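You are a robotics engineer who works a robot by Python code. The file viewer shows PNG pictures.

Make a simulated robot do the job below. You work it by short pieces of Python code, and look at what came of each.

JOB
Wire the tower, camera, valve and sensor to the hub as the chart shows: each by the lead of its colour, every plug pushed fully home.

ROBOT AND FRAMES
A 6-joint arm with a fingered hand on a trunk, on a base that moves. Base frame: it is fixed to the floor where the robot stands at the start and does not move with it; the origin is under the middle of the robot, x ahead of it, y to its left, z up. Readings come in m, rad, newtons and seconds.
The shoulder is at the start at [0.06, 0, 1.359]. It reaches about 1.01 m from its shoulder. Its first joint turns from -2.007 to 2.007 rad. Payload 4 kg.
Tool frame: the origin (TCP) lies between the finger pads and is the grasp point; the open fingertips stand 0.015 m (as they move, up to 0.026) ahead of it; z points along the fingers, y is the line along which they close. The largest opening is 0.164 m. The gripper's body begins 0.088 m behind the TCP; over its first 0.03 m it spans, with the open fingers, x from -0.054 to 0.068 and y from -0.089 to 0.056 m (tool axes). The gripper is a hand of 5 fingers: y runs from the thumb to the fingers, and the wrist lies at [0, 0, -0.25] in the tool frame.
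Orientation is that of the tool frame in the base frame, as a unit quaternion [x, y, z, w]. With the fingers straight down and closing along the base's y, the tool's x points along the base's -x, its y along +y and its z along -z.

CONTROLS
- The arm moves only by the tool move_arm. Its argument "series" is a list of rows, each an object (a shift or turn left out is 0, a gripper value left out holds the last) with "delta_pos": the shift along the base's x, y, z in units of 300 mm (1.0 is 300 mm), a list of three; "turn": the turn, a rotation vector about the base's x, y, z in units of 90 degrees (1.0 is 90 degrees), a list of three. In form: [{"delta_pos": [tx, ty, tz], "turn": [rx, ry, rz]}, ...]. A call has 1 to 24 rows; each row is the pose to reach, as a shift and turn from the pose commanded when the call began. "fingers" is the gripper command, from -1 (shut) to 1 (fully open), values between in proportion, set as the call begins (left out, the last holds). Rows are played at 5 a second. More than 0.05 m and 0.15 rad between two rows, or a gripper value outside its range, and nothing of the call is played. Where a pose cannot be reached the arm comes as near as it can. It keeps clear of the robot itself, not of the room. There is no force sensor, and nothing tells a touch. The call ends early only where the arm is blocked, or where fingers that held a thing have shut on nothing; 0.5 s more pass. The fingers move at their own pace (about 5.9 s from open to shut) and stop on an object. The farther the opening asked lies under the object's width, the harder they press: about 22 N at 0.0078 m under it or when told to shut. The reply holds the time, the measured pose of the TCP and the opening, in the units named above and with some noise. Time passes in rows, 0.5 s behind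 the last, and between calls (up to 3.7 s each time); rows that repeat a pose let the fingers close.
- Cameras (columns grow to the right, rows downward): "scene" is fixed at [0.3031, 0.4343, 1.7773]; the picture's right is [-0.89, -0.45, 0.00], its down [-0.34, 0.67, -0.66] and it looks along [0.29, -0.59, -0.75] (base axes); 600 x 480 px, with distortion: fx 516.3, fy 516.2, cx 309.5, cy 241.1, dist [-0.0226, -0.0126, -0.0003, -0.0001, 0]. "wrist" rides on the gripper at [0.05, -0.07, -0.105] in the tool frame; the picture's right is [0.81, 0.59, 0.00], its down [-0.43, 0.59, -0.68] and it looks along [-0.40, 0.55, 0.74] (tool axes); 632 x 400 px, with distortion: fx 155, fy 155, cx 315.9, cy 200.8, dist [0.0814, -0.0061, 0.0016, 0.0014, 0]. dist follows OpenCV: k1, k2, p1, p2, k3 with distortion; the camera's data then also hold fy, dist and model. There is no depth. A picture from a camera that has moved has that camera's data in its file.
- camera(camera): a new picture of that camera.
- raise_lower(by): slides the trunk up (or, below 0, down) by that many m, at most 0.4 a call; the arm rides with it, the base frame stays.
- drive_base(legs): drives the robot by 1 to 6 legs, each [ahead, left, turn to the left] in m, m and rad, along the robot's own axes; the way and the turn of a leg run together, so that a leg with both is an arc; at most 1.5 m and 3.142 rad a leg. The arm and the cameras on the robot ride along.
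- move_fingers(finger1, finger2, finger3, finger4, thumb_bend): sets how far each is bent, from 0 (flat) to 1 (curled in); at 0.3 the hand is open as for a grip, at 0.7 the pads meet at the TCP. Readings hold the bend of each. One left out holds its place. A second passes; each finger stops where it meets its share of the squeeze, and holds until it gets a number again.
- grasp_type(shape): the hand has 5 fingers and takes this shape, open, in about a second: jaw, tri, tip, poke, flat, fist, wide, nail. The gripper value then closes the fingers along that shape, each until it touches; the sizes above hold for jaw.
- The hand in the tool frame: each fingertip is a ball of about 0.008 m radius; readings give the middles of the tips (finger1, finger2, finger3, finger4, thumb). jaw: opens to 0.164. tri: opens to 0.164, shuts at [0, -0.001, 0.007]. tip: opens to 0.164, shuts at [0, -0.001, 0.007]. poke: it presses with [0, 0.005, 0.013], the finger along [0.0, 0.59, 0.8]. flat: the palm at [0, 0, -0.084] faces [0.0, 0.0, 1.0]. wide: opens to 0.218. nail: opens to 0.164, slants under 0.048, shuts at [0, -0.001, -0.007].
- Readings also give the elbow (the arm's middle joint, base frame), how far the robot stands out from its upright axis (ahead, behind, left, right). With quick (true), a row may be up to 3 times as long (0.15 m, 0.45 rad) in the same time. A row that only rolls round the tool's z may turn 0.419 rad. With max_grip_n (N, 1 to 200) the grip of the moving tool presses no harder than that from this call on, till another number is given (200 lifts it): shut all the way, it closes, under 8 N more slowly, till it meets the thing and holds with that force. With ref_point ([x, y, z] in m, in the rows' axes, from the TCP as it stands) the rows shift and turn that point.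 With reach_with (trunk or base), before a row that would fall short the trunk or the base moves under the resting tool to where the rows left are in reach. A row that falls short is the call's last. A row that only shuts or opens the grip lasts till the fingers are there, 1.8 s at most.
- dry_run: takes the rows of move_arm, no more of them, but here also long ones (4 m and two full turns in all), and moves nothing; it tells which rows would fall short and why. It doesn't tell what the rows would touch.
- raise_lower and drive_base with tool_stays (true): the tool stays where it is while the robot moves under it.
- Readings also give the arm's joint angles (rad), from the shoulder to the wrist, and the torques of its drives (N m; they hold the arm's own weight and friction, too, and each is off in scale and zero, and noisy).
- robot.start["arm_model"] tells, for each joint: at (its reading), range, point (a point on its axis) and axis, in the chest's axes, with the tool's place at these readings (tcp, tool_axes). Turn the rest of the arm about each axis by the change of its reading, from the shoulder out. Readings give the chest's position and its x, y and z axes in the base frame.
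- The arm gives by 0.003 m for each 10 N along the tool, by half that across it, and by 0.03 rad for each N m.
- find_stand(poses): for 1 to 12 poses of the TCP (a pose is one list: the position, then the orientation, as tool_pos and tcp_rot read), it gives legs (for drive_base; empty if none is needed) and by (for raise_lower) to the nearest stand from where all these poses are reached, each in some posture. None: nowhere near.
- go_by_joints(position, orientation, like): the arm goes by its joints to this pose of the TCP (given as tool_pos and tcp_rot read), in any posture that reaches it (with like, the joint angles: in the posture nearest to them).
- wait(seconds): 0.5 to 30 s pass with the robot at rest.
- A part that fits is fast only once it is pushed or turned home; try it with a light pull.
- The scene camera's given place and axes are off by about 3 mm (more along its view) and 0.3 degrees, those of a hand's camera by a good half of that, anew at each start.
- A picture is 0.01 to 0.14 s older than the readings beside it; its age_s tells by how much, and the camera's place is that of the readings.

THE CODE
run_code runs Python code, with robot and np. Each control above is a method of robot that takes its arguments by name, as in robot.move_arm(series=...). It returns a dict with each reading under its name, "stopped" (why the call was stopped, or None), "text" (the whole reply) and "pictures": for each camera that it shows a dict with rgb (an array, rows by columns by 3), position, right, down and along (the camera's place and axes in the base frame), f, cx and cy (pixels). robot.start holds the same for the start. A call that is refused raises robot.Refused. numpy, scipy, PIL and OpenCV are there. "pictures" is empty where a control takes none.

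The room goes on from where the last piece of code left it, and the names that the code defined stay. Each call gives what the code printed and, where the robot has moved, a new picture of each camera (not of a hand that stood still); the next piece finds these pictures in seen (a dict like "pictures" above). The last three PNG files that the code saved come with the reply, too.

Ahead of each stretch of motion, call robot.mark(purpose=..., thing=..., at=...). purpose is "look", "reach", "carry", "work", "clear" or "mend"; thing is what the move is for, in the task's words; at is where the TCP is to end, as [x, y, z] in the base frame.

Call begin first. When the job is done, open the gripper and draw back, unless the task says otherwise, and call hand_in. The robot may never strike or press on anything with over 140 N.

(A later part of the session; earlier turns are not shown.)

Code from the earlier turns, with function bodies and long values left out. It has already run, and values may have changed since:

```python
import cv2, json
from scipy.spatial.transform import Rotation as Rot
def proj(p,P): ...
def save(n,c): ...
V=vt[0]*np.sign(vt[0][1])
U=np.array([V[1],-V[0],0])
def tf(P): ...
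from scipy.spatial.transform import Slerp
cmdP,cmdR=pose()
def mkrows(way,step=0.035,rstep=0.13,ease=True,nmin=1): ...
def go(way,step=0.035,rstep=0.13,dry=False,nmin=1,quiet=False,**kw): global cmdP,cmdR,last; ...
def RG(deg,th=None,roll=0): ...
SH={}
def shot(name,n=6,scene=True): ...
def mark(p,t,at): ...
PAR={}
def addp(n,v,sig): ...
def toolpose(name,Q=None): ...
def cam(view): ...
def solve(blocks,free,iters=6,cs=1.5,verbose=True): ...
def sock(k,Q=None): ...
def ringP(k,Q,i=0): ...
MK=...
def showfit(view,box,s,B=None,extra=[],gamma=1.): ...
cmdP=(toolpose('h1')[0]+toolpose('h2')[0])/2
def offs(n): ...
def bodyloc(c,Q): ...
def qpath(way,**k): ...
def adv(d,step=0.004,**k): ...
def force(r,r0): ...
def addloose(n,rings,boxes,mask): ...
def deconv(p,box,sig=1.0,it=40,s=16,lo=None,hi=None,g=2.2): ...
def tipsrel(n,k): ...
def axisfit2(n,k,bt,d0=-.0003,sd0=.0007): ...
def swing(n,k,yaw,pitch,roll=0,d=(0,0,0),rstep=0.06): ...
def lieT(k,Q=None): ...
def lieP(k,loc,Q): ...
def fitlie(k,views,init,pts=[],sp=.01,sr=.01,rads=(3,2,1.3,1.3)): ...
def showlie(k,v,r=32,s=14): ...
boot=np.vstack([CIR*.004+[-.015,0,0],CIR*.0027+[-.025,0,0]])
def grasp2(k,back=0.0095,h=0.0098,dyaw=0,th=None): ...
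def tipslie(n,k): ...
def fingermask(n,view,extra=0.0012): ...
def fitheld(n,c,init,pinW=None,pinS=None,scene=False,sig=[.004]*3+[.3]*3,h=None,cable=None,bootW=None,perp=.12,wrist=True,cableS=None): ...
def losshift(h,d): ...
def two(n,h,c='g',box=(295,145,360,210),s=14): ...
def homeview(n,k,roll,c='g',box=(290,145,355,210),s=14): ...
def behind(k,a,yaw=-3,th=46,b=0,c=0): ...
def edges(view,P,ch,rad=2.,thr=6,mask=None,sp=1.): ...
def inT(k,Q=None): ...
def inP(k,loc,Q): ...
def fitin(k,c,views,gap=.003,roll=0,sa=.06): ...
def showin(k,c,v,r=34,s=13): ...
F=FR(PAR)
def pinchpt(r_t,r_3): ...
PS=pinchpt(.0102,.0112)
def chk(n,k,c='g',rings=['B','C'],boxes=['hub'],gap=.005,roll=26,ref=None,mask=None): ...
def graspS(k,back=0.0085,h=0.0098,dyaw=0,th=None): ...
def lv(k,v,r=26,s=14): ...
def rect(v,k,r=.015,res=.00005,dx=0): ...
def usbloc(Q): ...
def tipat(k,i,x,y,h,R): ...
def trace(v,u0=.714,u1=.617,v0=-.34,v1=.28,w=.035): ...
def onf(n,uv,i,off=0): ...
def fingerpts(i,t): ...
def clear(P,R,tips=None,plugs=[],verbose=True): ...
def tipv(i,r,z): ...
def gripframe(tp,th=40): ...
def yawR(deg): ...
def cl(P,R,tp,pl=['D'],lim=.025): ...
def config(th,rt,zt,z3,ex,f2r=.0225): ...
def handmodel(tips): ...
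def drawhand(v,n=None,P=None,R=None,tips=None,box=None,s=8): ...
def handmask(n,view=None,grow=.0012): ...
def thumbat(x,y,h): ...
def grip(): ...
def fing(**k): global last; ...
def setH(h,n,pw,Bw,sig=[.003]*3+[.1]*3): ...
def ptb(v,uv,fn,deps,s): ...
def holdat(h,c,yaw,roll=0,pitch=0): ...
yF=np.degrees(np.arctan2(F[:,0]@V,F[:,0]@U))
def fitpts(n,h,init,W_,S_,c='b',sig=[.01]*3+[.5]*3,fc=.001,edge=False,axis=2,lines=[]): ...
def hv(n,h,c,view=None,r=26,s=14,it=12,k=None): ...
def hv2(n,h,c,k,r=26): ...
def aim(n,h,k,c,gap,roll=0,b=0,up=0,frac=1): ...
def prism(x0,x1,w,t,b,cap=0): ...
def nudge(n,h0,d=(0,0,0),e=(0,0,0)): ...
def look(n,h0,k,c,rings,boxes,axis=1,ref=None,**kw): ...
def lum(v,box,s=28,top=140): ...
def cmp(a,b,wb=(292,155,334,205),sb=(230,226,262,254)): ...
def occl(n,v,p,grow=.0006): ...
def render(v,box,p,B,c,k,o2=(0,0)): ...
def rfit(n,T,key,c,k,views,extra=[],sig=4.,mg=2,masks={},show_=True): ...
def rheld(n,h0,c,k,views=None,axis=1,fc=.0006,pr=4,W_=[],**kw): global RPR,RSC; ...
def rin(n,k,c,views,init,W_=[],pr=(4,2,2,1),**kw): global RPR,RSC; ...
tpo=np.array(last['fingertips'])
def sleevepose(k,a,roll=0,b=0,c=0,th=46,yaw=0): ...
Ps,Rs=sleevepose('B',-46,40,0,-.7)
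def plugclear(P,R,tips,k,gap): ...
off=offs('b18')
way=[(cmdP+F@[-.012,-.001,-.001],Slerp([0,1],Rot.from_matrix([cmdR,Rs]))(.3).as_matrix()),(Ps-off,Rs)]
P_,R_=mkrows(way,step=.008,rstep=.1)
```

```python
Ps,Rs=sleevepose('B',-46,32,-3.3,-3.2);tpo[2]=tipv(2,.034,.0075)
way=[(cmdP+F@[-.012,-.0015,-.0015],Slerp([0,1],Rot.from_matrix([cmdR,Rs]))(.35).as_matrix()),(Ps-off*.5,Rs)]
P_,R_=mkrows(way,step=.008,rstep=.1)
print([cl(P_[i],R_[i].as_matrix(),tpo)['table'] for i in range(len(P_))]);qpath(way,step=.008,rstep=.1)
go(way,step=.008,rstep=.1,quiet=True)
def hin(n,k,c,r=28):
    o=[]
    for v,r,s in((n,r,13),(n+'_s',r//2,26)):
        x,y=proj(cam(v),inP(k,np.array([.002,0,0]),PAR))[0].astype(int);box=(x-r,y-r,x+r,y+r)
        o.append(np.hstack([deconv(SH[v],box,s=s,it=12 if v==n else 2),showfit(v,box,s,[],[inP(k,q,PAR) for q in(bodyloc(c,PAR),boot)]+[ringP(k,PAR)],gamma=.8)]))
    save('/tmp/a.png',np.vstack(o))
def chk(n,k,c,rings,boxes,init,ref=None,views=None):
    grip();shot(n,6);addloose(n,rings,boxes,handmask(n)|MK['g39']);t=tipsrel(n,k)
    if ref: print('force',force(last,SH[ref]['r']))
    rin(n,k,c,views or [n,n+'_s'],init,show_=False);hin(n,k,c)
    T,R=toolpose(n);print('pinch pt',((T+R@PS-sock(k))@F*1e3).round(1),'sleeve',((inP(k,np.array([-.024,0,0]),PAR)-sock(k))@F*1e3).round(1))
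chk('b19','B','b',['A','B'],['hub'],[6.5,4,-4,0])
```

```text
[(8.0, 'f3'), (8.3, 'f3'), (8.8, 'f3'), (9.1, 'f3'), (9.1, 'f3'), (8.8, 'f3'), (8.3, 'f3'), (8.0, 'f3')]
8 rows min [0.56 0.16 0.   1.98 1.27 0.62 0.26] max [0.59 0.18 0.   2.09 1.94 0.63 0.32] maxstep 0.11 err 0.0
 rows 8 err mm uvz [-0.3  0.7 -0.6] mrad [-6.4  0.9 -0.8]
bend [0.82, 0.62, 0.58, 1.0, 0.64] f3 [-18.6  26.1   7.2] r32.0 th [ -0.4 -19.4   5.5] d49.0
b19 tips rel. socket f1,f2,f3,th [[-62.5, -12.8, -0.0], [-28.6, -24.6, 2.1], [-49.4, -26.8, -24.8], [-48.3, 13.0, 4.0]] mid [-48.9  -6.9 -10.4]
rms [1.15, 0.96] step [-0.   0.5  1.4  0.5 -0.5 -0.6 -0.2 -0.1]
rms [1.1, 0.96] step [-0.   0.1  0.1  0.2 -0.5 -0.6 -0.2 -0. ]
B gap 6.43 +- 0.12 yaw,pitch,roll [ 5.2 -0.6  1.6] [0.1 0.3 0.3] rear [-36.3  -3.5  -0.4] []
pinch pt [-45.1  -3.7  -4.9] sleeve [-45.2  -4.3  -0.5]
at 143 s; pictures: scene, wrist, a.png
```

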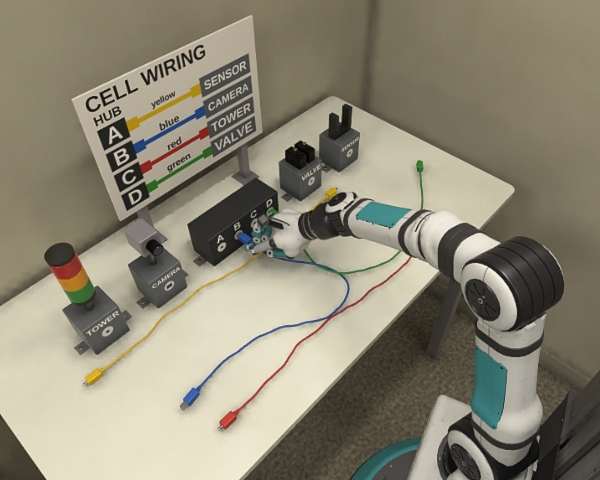

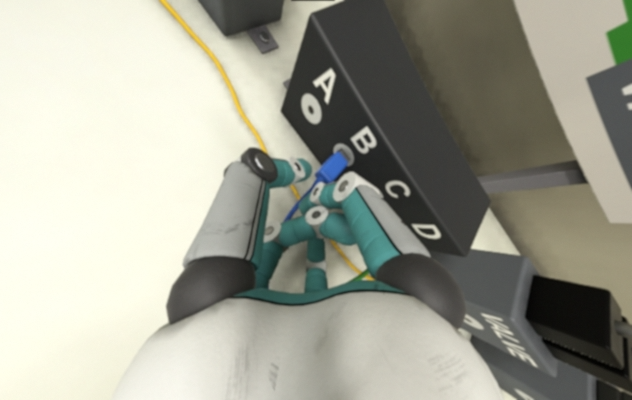

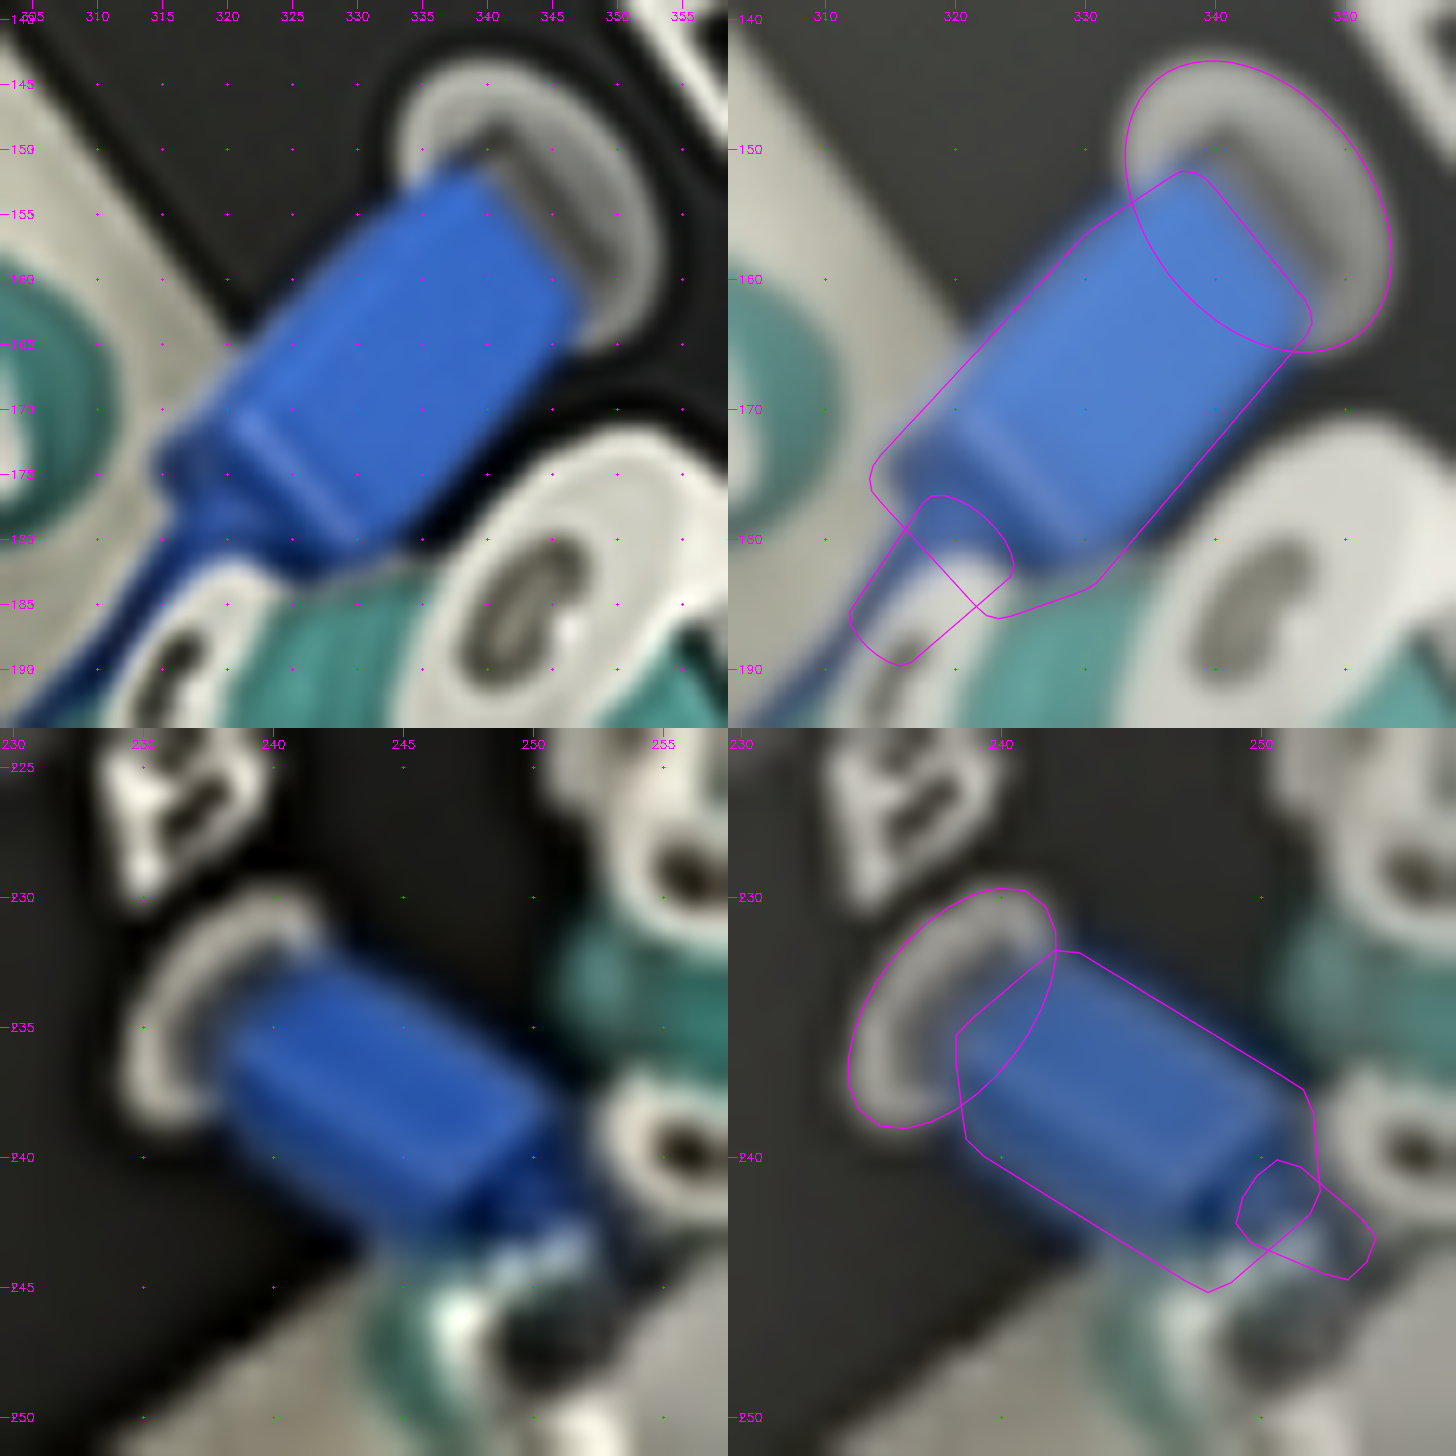

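```python
adv([-.0003,-.0004,.0024],quiet=True)
fing(thumb_bend=.685,finger3=.70)
chk('b20','B','b',['A','B'],['hub'],[6.4,5,-1.5,1],'b19')
```

```text
rows 1 err mm uvz [ 0.5  1.4 -1. ] mrad [-4.4  2.5  0.3]
t 148.9 None bend [0.82, 0.62, 0.66, 1.0, 0.68] f3 [-8.7 11.6  9.2] r14.5 th [  0.5 -12.2   6.3] d25.7
bend [0.82, 0.62, 0.66, 1.0, 0.68] f3 [-8.7 11.6  9.2] r14.5 th [  0.5 -12.2   6.3] d25.7
b20 tips rel. socket f1,f2,f3,th [[-62.9, -12.7, 2.4], [-29.0, -24.4, 4.5], [-44.9, -13.4, -11.7], [-46.0, 6.7, 4.3]] mid [-45.5  -3.4  -3.7]
force [ 0.9  0.1 -0.2]
rms [1.06, 1.19] step [ 1.4 -0.4  1.7 -0.1 -0.6 -0.7 -0.2 -0. ]
rms [1.06, 1.16] step [ 0.  -0.   0.1 -0.1 -0.6 -0.7 -0.2  0. ]
B gap 7.82 +- 0.13 yaw,pitch,roll [4.1 2.5 0.5] [0.1 0.3 0.4] rear [-37.7  -2.9   1.7] []
pinch pt [-45.5  -3.5  -2.6] sleeve [-46.6  -3.5   2.1]
at 149 s; pictures: scene, wrist, a.png
```

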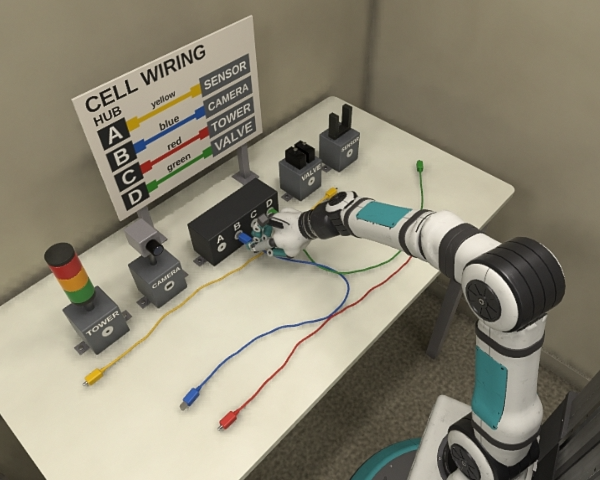

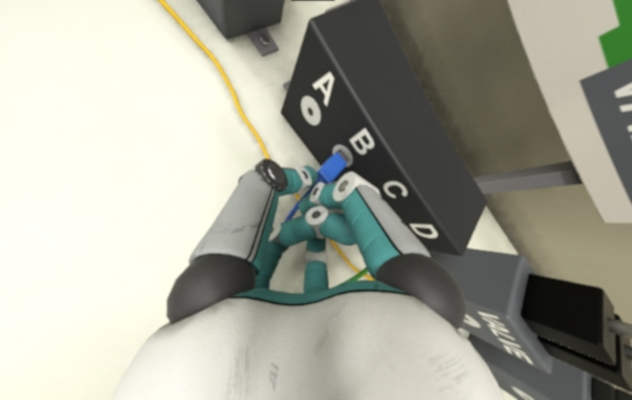

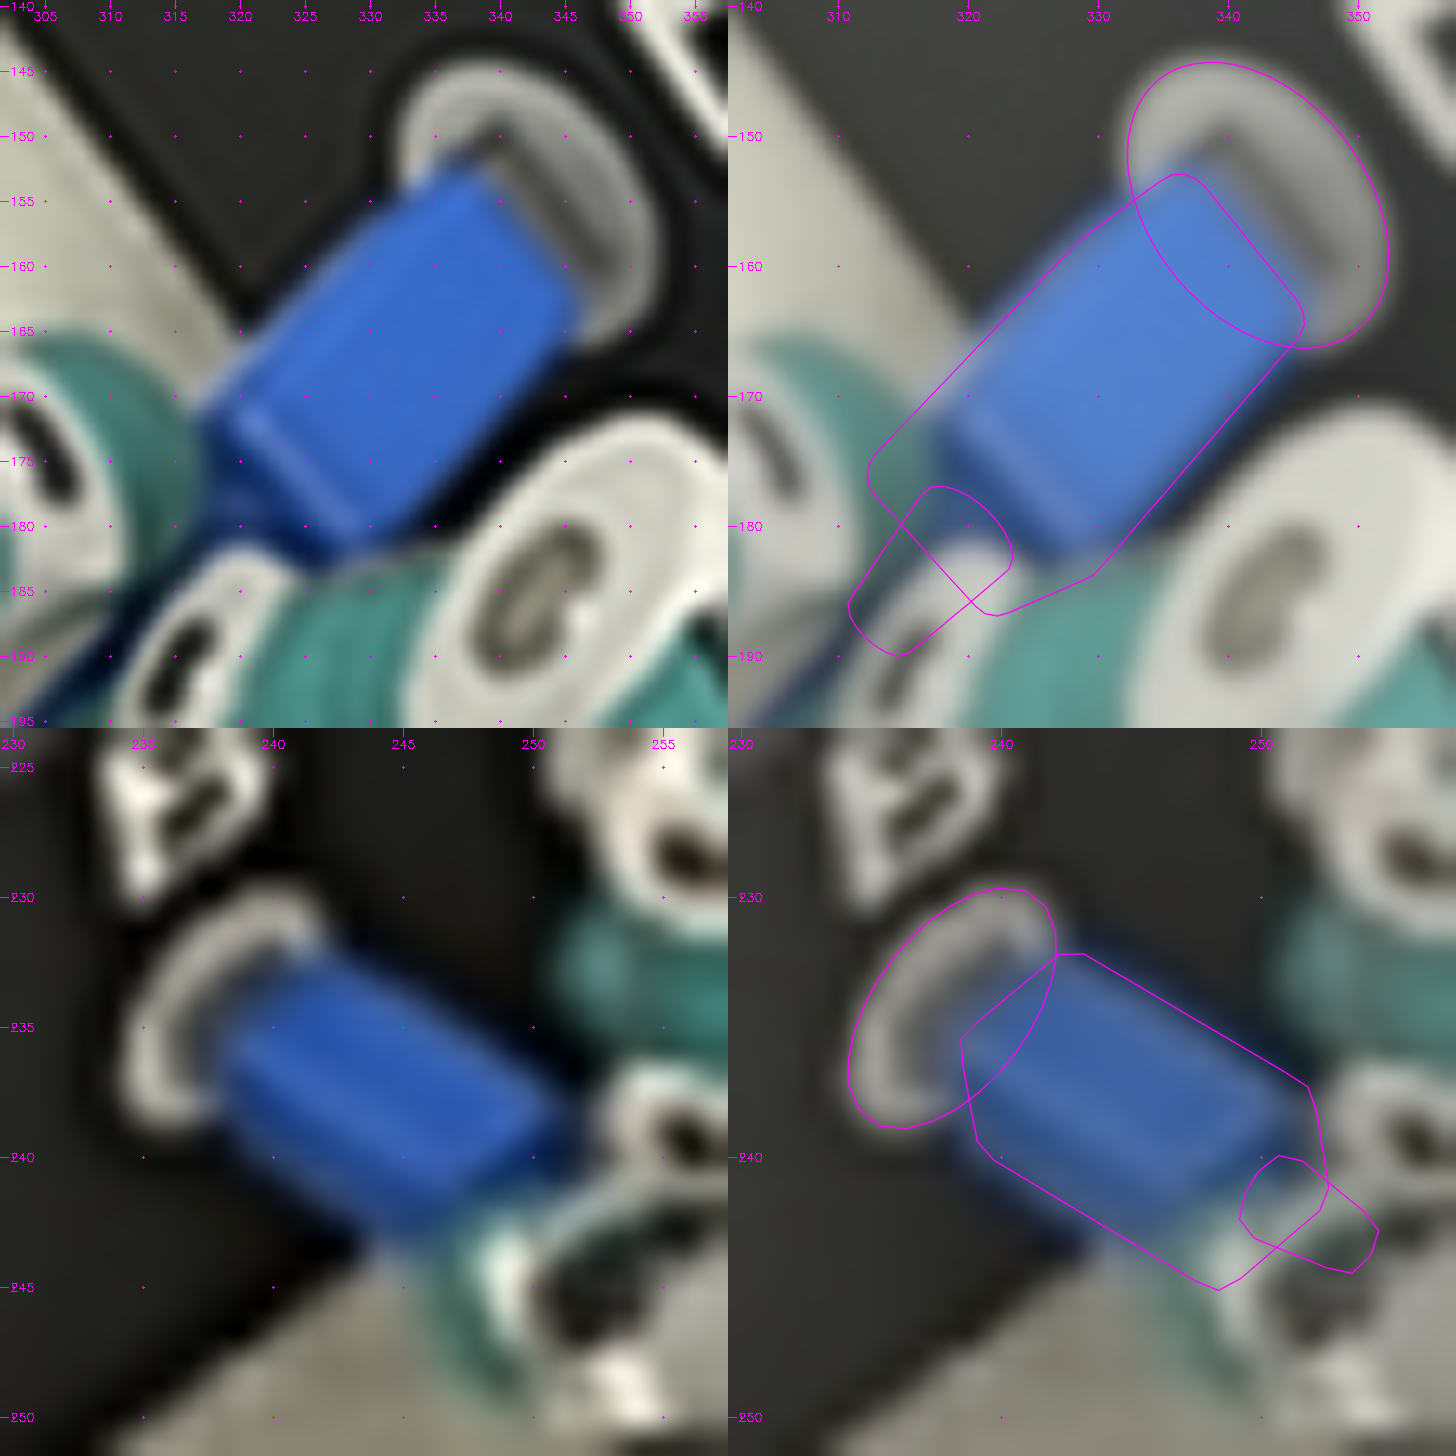

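```python
mark('work','blue plug into hub B',cmdP+F@[.016,.003,.002])
fing(thumb_bend=.702,finger3=.715)
go([(cmdP+F@[.003,.0008,.0003],cmdR),(cmdP+F@[.006,.0022,.0012],cmdR),(cmdP+F@[.012,.003,.0018],cmdR)],step=.002,quiet=True)
chk('b21','B','b',['A','B'],['hub'],[3,1,0,1],'b19')
```

```text
t 149.9 None bend [0.82, 0.62, 0.69, 1.0, 0.72] f3 [-5.5  7.5  6.8] r9.3 th [ 0.3 -8.4  6.9] d16.9
 rows 7 err mm uvz [-3.7  0.4 -1.2] mrad [-3.6  4.6  3.4]
bend [0.82, 0.62, 0.7, 1.0, 0.7] f3 [-7.   6.5  6.6] r9.6 th [  0.  -11.4   6.7] d19.2
b21 tips rel. socket f1,f2,f3,th [[-56.6, -9.9, 5.3], [-20.3, -21.8, 7.1], [-38.1, -7.3, -4.6], [-37.3, 8.6, 6.2]] mid [-37.7   0.6   0.8]
force [11.1  0.2  1.7]
rms [0.98, 0.97] step [ 1.2 -0.   1.2  1.  -0.8 -0.6 -0.2 -0. ]
rms [0.97, 1.0] step [ 0.6 -0.1  0.2 -0.  -0.8 -0.6 -0.2 -0. ]
B gap 4.82 +- 0.28 yaw,pitch,roll [0.7 3.1 3.2] [0.4 0.8 0.5] rear [-34.8  -0.4   2. ] []
pinch pt [-36.9  -1.    0.2] sleeve [-43.8  -0.5   2.5]
at 152 s; pictures: scene, wrist, a.png
```

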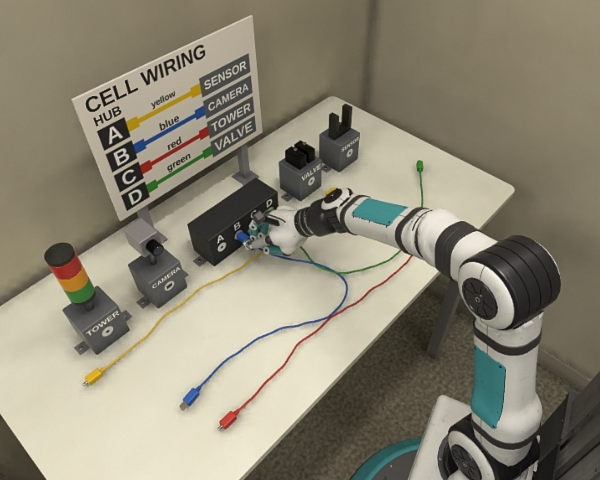

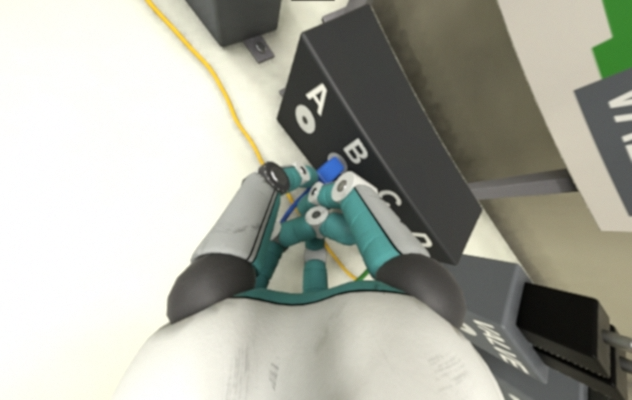

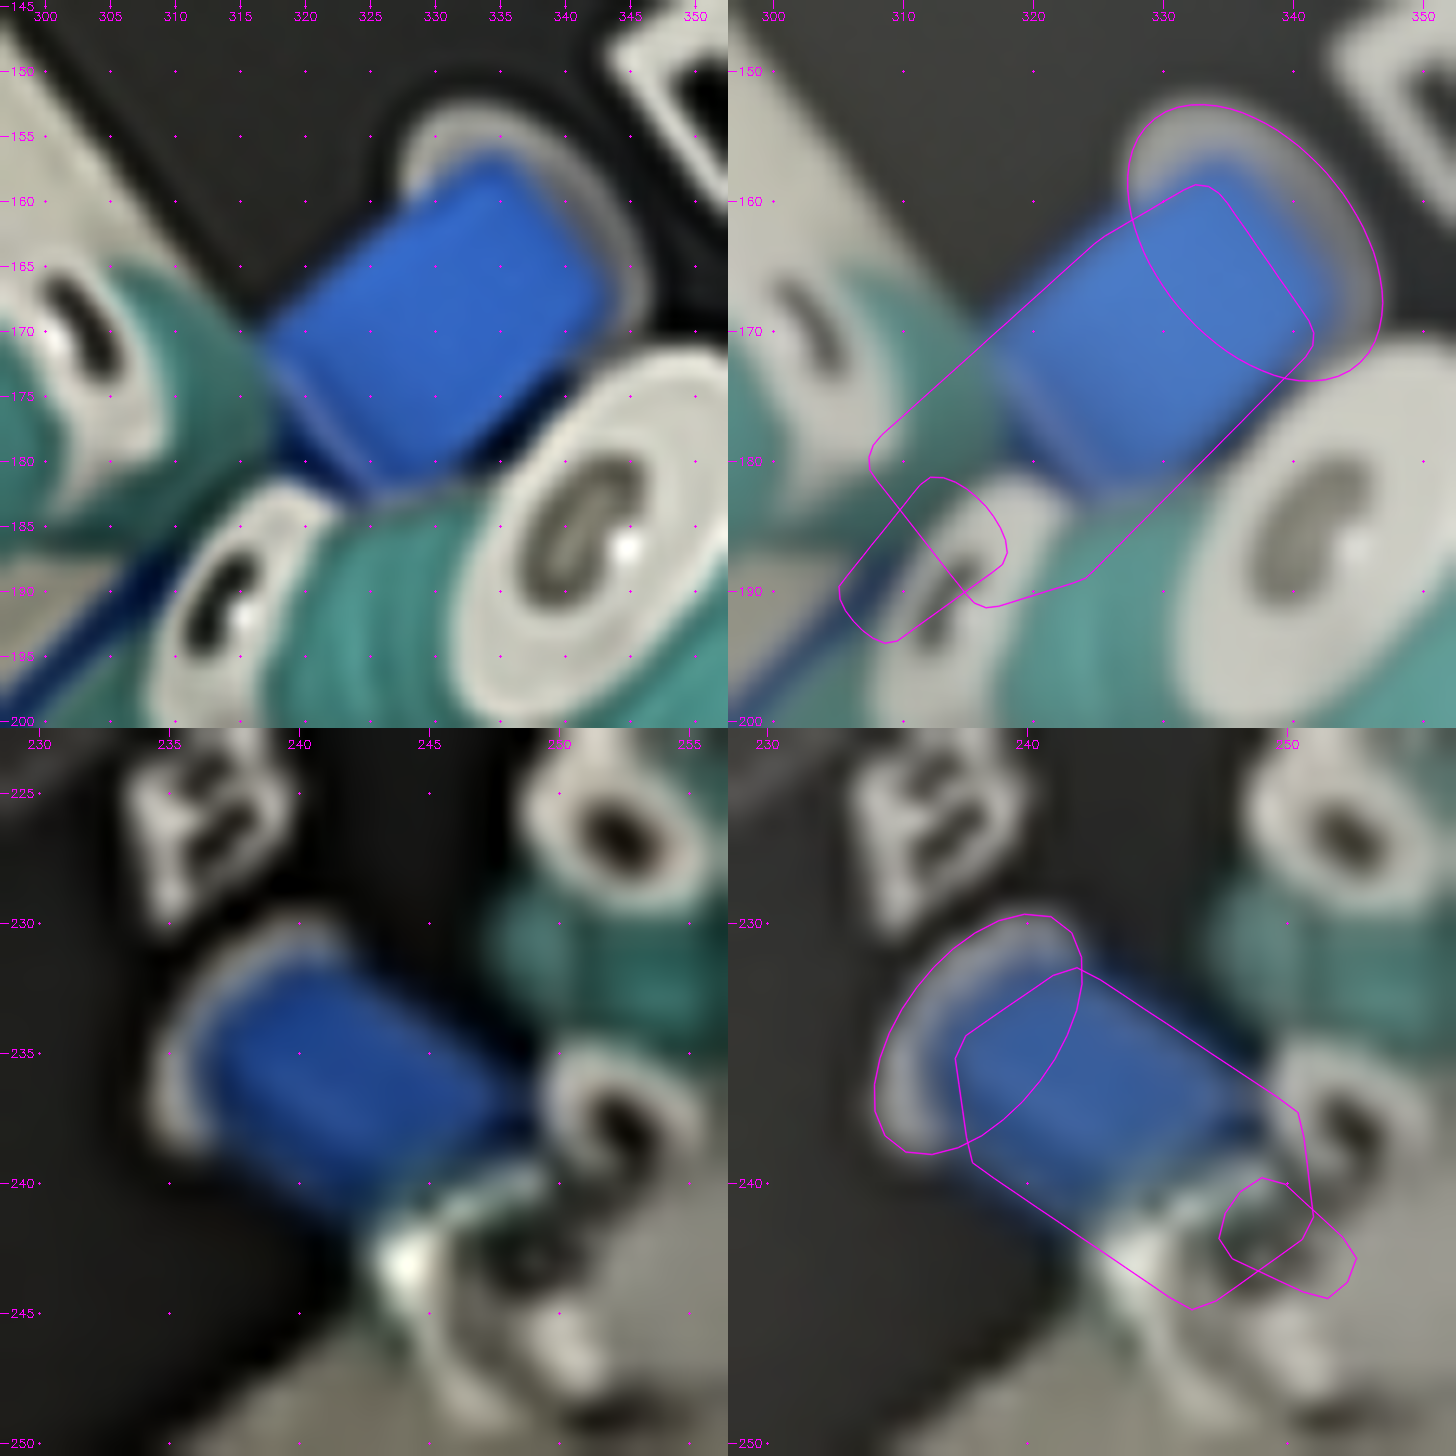

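```python
rin('b21','B','b',['b21','b21_s'],[0.5,0,0,0],show_=False)
adv([.005,-.0005,-.0007],step=.002,quiet=True)
chk('b22','B','b',['A','B'],['hub'],[.5,0,0,0],'b19')
```

```text
rms [0.98, 0.92] step [ 2.5 -0.1  2.6  0.9 -0.9 -0.5 -0.2  0. ]
rms [0.97, 0.89] step [ 0.4 -0.2  0.3  0.3 -0.8 -0.5 -0.2  0. ]
B gap 3.39 +- 0.17 yaw,pitch,roll [-0.6  6.6  2.8] [0.3 0.6 0.5] rear [-33.2   0.4   4.1] []
 rows 3 err mm uvz [-8.   1.4 -0.4] mrad [-4.3  6.2  5.4]
bend [0.83, 0.62, 0.68, 1.0, 0.74] f3 [-6.   9.9  6.4] r11.6 th [-0.4 -5.8  5.3] d16.7
b22 tips rel. socket f1,f2,f3,th [[-55.2, -9.5, 3.7], [-19.8, -19.6, 5.9], [-36.5, -8.5, -6.0], [-37.0, 5.1, 3.8]] mid [-36.7  -1.7  -1.1]
force [22.6 -3.2  1.5]
rms [1.08, 1.92] step [ 2.1  0.5  1.9 -1.6 -1.  -0.4 -0.2 -0.1]
rms [1.09, 1.97] step [-0.1  0.3 -0.1  0.1 -1.  -0.4 -0.2 -0. ]
B gap 2.53 +- 0.16 yaw,pitch,roll [ 1.8  4.1 -3.4] [0.3 0.6 0.5] rear [-32.4  -1.1   2.5] []
pinch pt [-36.5   1.1  -1. ] sleeve [-41.4  -1.4   3.1]
at 152 s; pictures: scene, wrist, a.png
```

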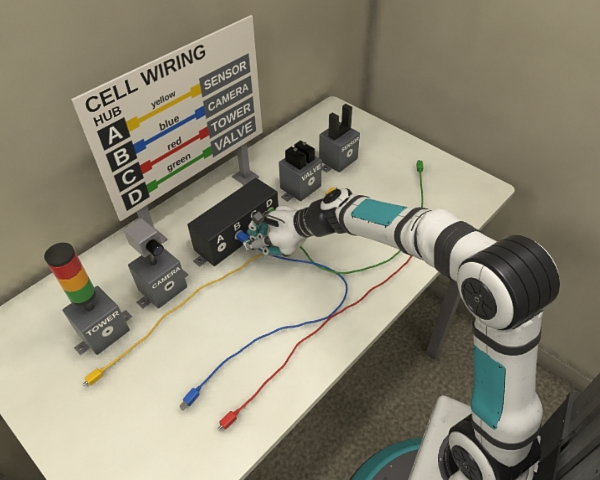

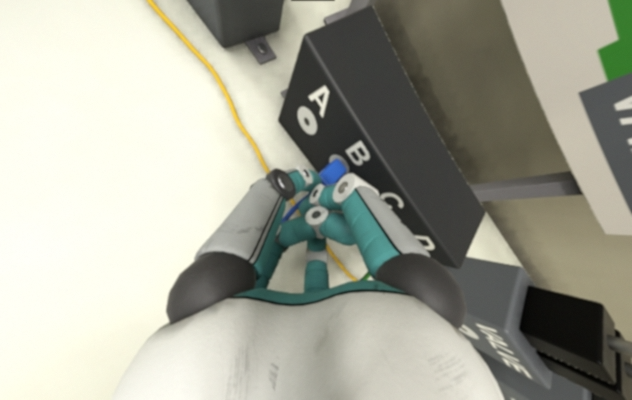

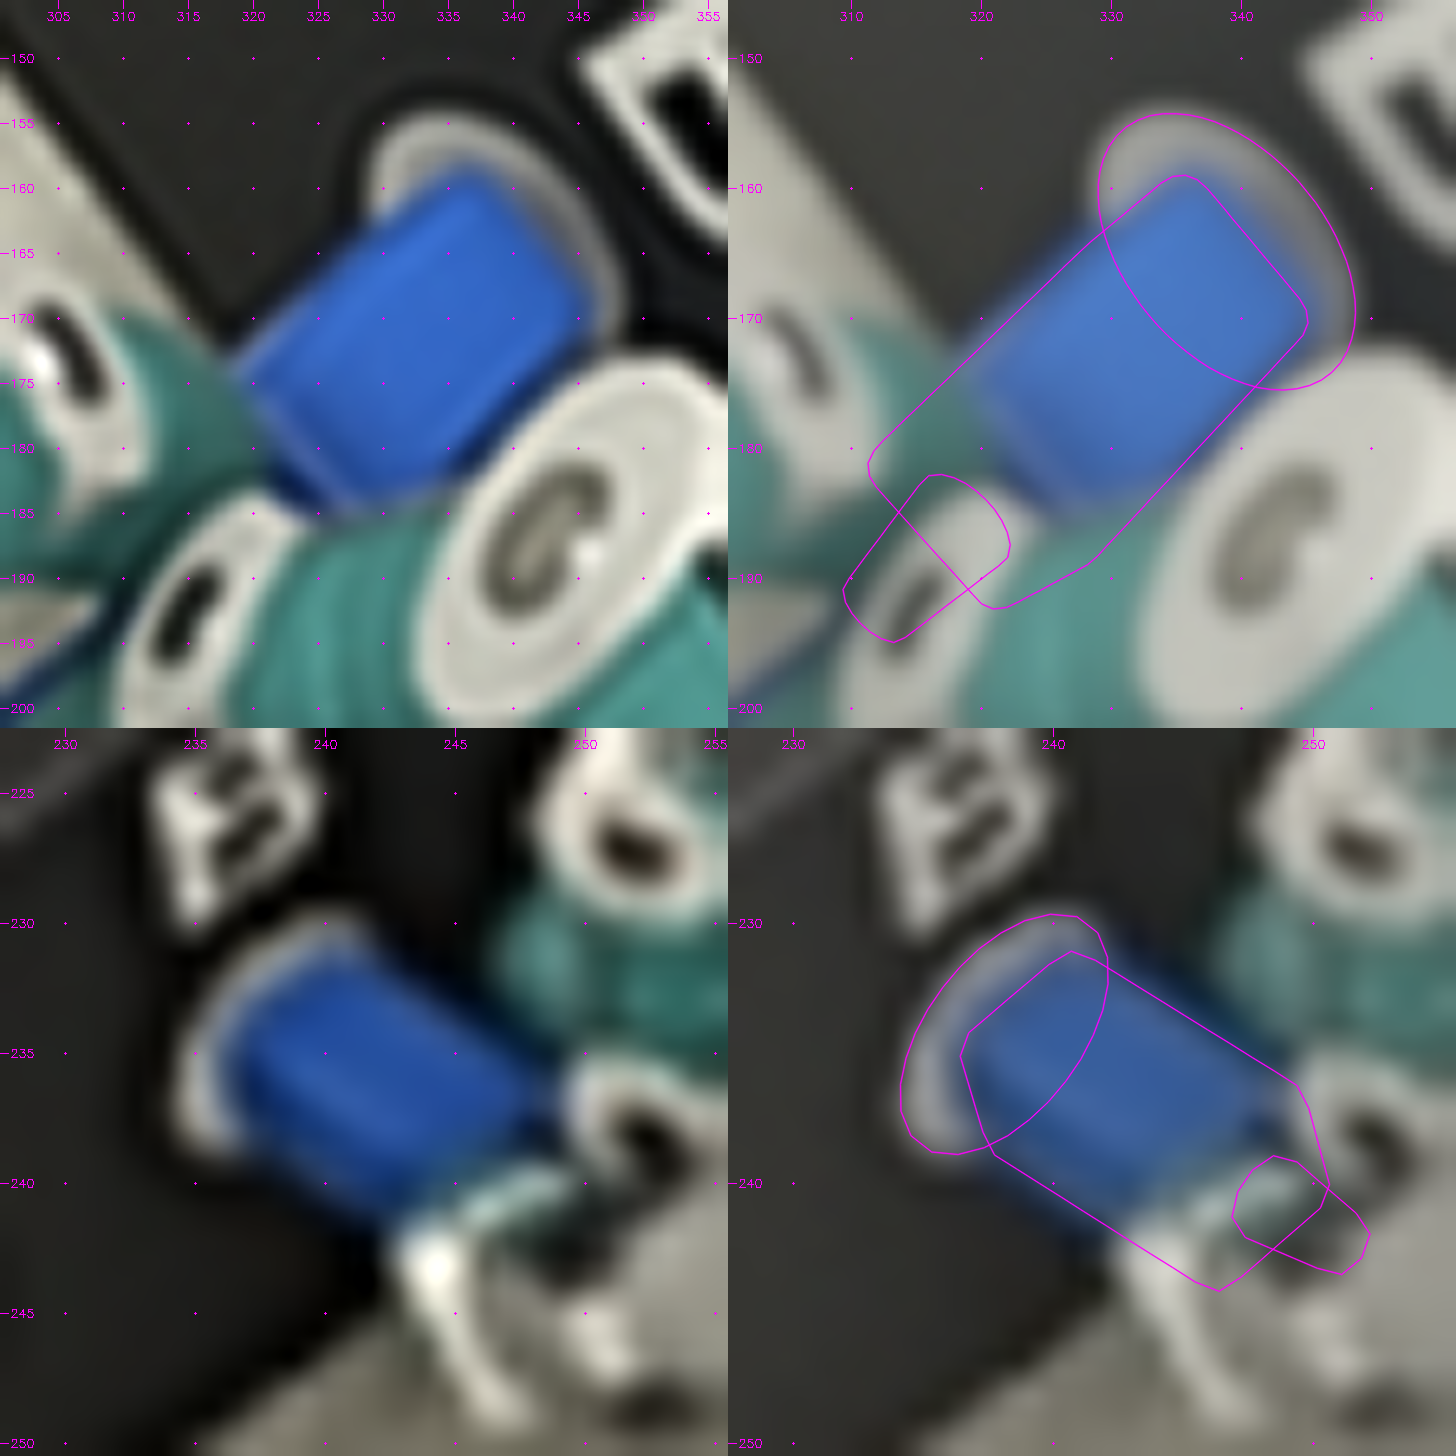

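```python
def cgap(n,k,pts,roll=0):
    key='I'+k;addp(key,[.001,0,0,np.radians(roll)],[.005,.02,.02,.1])
    B0=[ptb(n,uv,lambda Q,x=x:inP(k,np.array(x)/1e3,Q),[key],.4) for uv,x in pts];solve(B0,[key],5,cs=50,verbose=False)
    print('gap',(PAR[key][0]*1e3).round(2),np.degrees(PAR[key][1:]).round(1),[b[0](PAR).round(1).tolist() for b in B0])
cgap('b21','B',[((334.5,156.3),(14.6,7.2,7.2)),((343.3,168),(14.6,-7.2,7.2))]);cgap('b22','B',[((336.3,158.3),(14.6,7.2,7.2)),((346,169),(14.6,-7.2,7.2))])
def chk(n,k,c,rings,boxes,init,ref=None,sa=.04):
    grip();shot(n,6);addloose(n,rings,boxes,handmask(n)|MK['g39']);t=tipsrel(n,k)
    if ref: print('force',force(last,SH[ref]['r']))
    fitin(k,c,[n],init[0]/1e3,init[3],sa);hin(n,k,c)
    T,R=toolpose(n);print('pinch pt',((T+R@PS-sock(k))@F*1e3).round(1),'sleeve',((inP(k,np.array([-.024,0,0]),PAR)-sock(k))@F*1e3).round(1))
def fingermask(n,view,extra=0): return cv2.dilate(handmask(n,view),np.ones((3,3),np.uint8))
for n in('b19','b21','b22'): fitin('B','b',[n],.001 if n!='b19' else .006,0,.03)
mark('work','light pull on blue plug in hub B',cmdP+F@[-.016,0,0])
adv([-.016,0,.0007],step=.004,quiet=True)
chk('b23','B','b',['A','B'],['hub'],[1,0,0,0],'b19',.02)
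```

```text
gap 1.96 [-0.2 -0.1 -2.5] [[-0.4, -0.3], [0.8, 0.7]]
gap 1.47 [ 0.7  0.  -4.4] [[-0.1, -1.5], [-0.1, 1.1]]
B gap mm 6.95 +- 0.45 yaw,pitch,roll [ 3.  -1.1 -1.2] [0.4 1.6 2. ] rear [-36.9  -2.1  -0.8]
B gap mm 1.5 +- 0.36 yaw,pitch,roll [-0.6 -0.3 -5.6] [0.8 1.7 1.9] rear [-31.5   0.3  -0.2]
B gap mm 1.54 +- 0.36 yaw,pitch,roll [ 2.  -0.1 -5.1] [0.8 1.7 2.9] rear [-31.5  -1.1  -0.1]
 rows 5 err mm uvz [-1.1  1.9 -0. ] mrad [-5.3  2.9 -2.3]
bend [0.82, 0.62, 0.69, 1.0, 0.71] f3 [-5.2  8.4  6.5] r9.9 th [-0.2 -6.8  5.7] d16.0
b23 tips rel. socket f1,f2,f3,th [[-62.9, -10.2, 3.9], [-28.8, -21.3, 7.0], [-45.0, -8.7, -3.9], [-45.6, 4.6, 5.0]] mid [-45.3  -2.    0.5]
force [ 0.6  0.  -0.3]
B gap mm 1.94 +- 0.32 yaw,pitch,roll [ 0.4 -0.3 -4.2] [0.5 1.1 1.9] rear [-31.9  -0.2  -0.2]
pinch pt [-45.3  -0.4  -0. ] sleeve [-40.9  -0.3  -0.3]
at 155 s; pictures: scene, wrist, a.png
```

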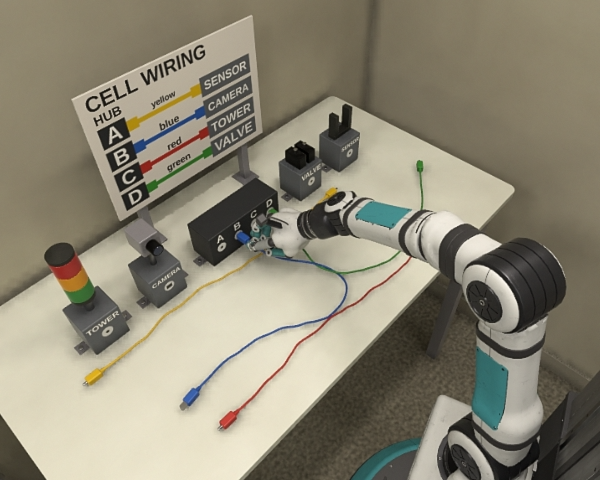

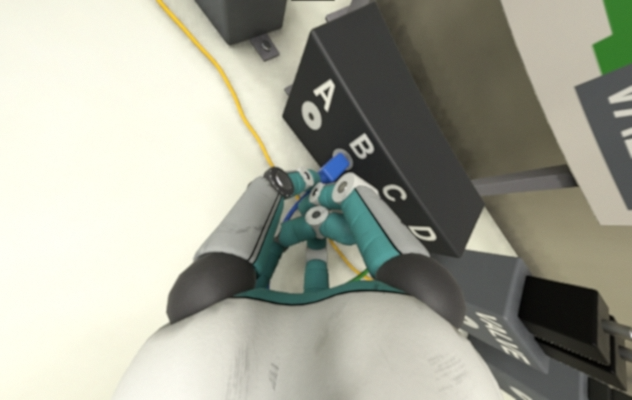

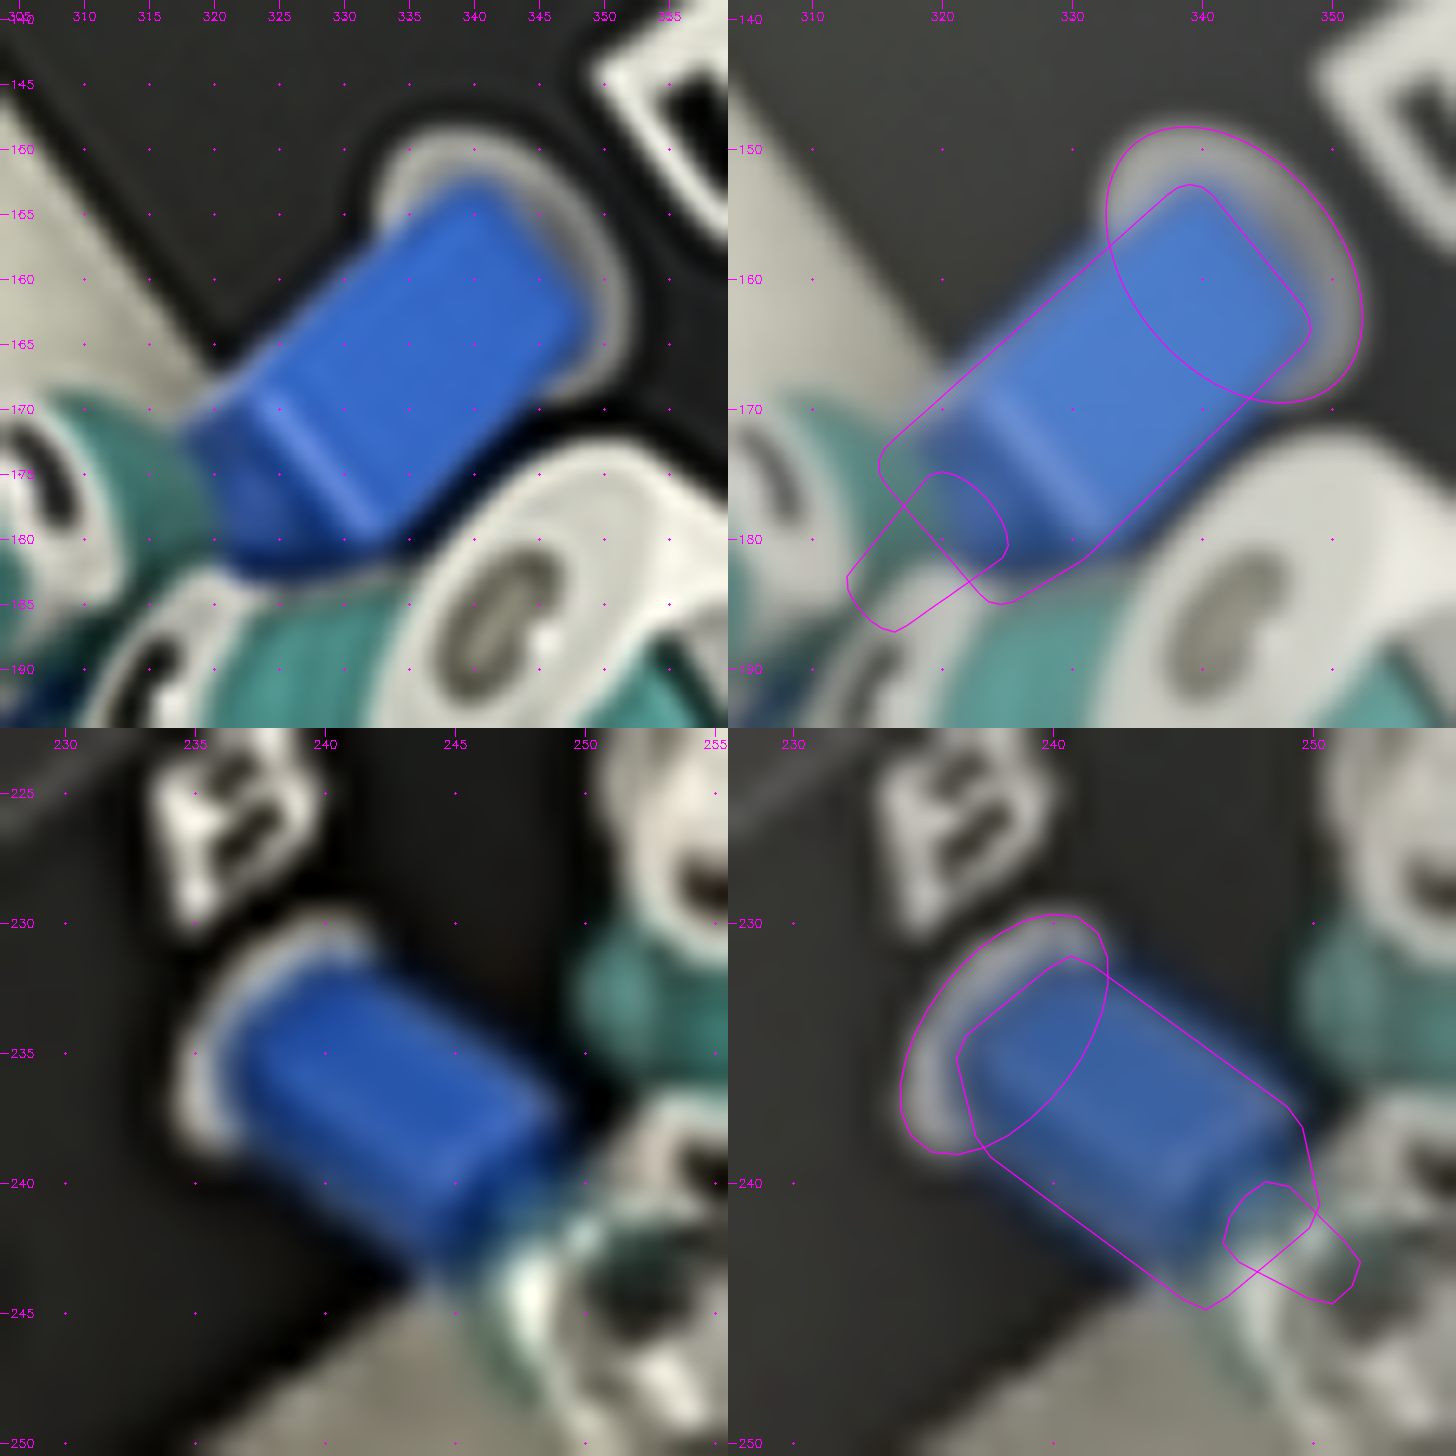

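```python
mark('clear','blue plug in hub B',cmdP+F@[-.02,-.02,.05])
fing(thumb_bend=.60,finger3=.697,finger2=.635)
shot('b24');addloose('b24',['A','B'],['hub'],handmask('b24')|MK['g39'])
fitlie('yR',['b1','b24_s'],list(PAR['LyR'][:3])+[0,0])
tpl=np.array(last['fingertips']);tpl[2]=tipv(2,.0095,.007);tpl[4]=tipv(4,.0215,.009);tpl[1]=tipv(1,.0215,.007)
tpo=tpl.copy();tpo[4]=tipv(4,.029,.007)
ml,Gl=gripframe(tpl,44);print(Rot.from_matrix(yawR(0).T@RG(0,np.radians(44))@Gl).as_euler('ZYX',degrees=True).round(1))
p,_=lieT('yR')
for ex in(0,-5,-8):
  G2=Gl@Rot.from_euler('x',ex,degrees=True).as_matrix()
  for s,yw in((0,-60),(0,-68),(.01,-78),(.02,-85),(.025,-90),(.035,-95)):
    R=yawR(yw)@G2.T;c=p+.008*V-s*U;P=c-R@ml;P[2]+=.8607+.0092-(P+R@tpo[2])[2]
    print(ex,s,yw,cl(P,R,tpo,['B','D'],.012),[(tf(P+R@tpo[i]-p+s*U)*1e3).round(1) for i in(2,4)])
```

```text
t 156.1 None bend [0.82, 0.63, 0.69, 1.0, 0.6] f3 [-6.3  7.8  6.5] r10.0 th [  0.1 -27.1   4.4] d35.5
yR [ 777.1 -256.4] yaw,pitch,roll [-90.6  -0.    0.4] sd [0.06 0.11] [0.4 0.5 0.4] []
[ 2.4  0.3 -7.7]
0 0 -60 {'table': (1.2, 'f3'), 'valve': (9.1, 'th')} [array([-12.9,   0.6,   1.6]), array([17.8, 21.4,  2.4])]
0 0 -68 {'table': (1.2, 'f3'), 'valve': (0.9, 'th'), 'valvetop': (6.9, 'cam')} [array([-13.8,   2.4,   1.6]), array([19.5, 18.8,  2.4])]
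0 0.01 -78 {'table': (1.2, 'f3'), 'valve': (1.5, 'th'), 'valvetop': (-1.3, 'cam')} [array([-14.6,   4.9,   1.6]), array([21.1, 15.3,  2.4])]
0 0.02 -85 {'table': (1.2, 'f3'), 'valve': (5.6, 'th'), 'valvetop': (-5.9, 'cam')} [array([-14.8,   6.7,   1.6]), array([21.8, 12.7,  2.4])]
0 0.025 -90 {'table': (1.2, 'f3'), 'valve': (6.7, 'th'), 'valvetop': (-9.3, 'cam')} [array([-14.9,   8. ,   1.6]), array([22.1, 10.7,  2.4])]
0 0.035 -95 {'table': (1.2, 'f3'), 'valvetop': (-4.9, 'cam')} [array([-14.8,   9.3,   1.6]), array([22.3,  8.8,  2.4])]
-5 0 -60 {'table': (1.2, 'f3'), 'valve': (11.7, 'th')} [array([-12.8,   0.6,   1.6]), array([17.6, 21.4,  5.6])]
-5 0 -68 {'table': (1.2, 'f3'), 'valve': (3.7, 'th'), 'valvetop': (9.1, 'cam')} [array([-13.8,   2.4,   1.6]), array([19.3, 18.8,  5.6])]
-5 0.01 -78 {'table': (1.2, 'f3'), 'valve': (4.4, 'th'), 'valvetop': (3.3, 'cam')} [array([-14.5,   4.9,   1.6]), array([20.9, 15.3,  5.6])]
-5 0.02 -85 {'table': (1.2, 'f3'), 'valve': (8.5, 'th'), 'valvetop': (2.3, 'cam')} [array([-14.8,   6.7,   1.6]), array([21.6, 12.7,  5.6])]
-5 0.025 -90 {'table': (1.2, 'f3'), 'valve': (9.7, 'th'), 'valvetop': (0.8, 'cam')} [array([-14.8,   8. ,   1.6]), array([22. , 10.7,  5.6])]
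-5 0.035 -95 {'table': (1.2, 'f3'), 'valvetop': (5.5, 'cam')} [array([-14.8,   9.3,   1.6]), array([22.1,  8.8,  5.6])]
-8 0 -60 {'table': (1.2, 'f3')} [array([-12.8,   0.6,   1.6]), array([17.5, 21.3,  7.5])]
-8 0 -68 {'table': (1.2, 'f3'), 'valve': (5.5, 'th')} [array([-13.7,   2.5,   1.6]), array([19.2, 18.7,  7.5])]
-8 0.01 -78 {'table': (1.2, 'f3'), 'valve': (6.3, 'th'), 'valvetop': (8.1, 'cam')} [array([-14.4,   4.9,   1.6]), array([20.7, 15.2,  7.5])]
-8 0.02 -85 {'table': (1.2, 'f3'), 'valve': (10.5, 'th'), 'valvetop': (8.4, 'cam')} [array([-14.7,   6.7,   1.6]), array([21.5, 12.6,  7.5])]
-8 0.025 -90 {'table': (1.2, 'f3'), 'valve': (11.7, 'th'), 'valvetop': (7.3, 'cam')} [array([-14.7,   8. ,   1.6]), array([21.8, 10.7,  7.5])]
-8 0.035 -95 {'table': (1.2, 'f3')} [array([-14.7,   9.3,   1.6]), array([21.9,  8.8,  7.5])]
at 156 s; pictures: scene, wrist
```

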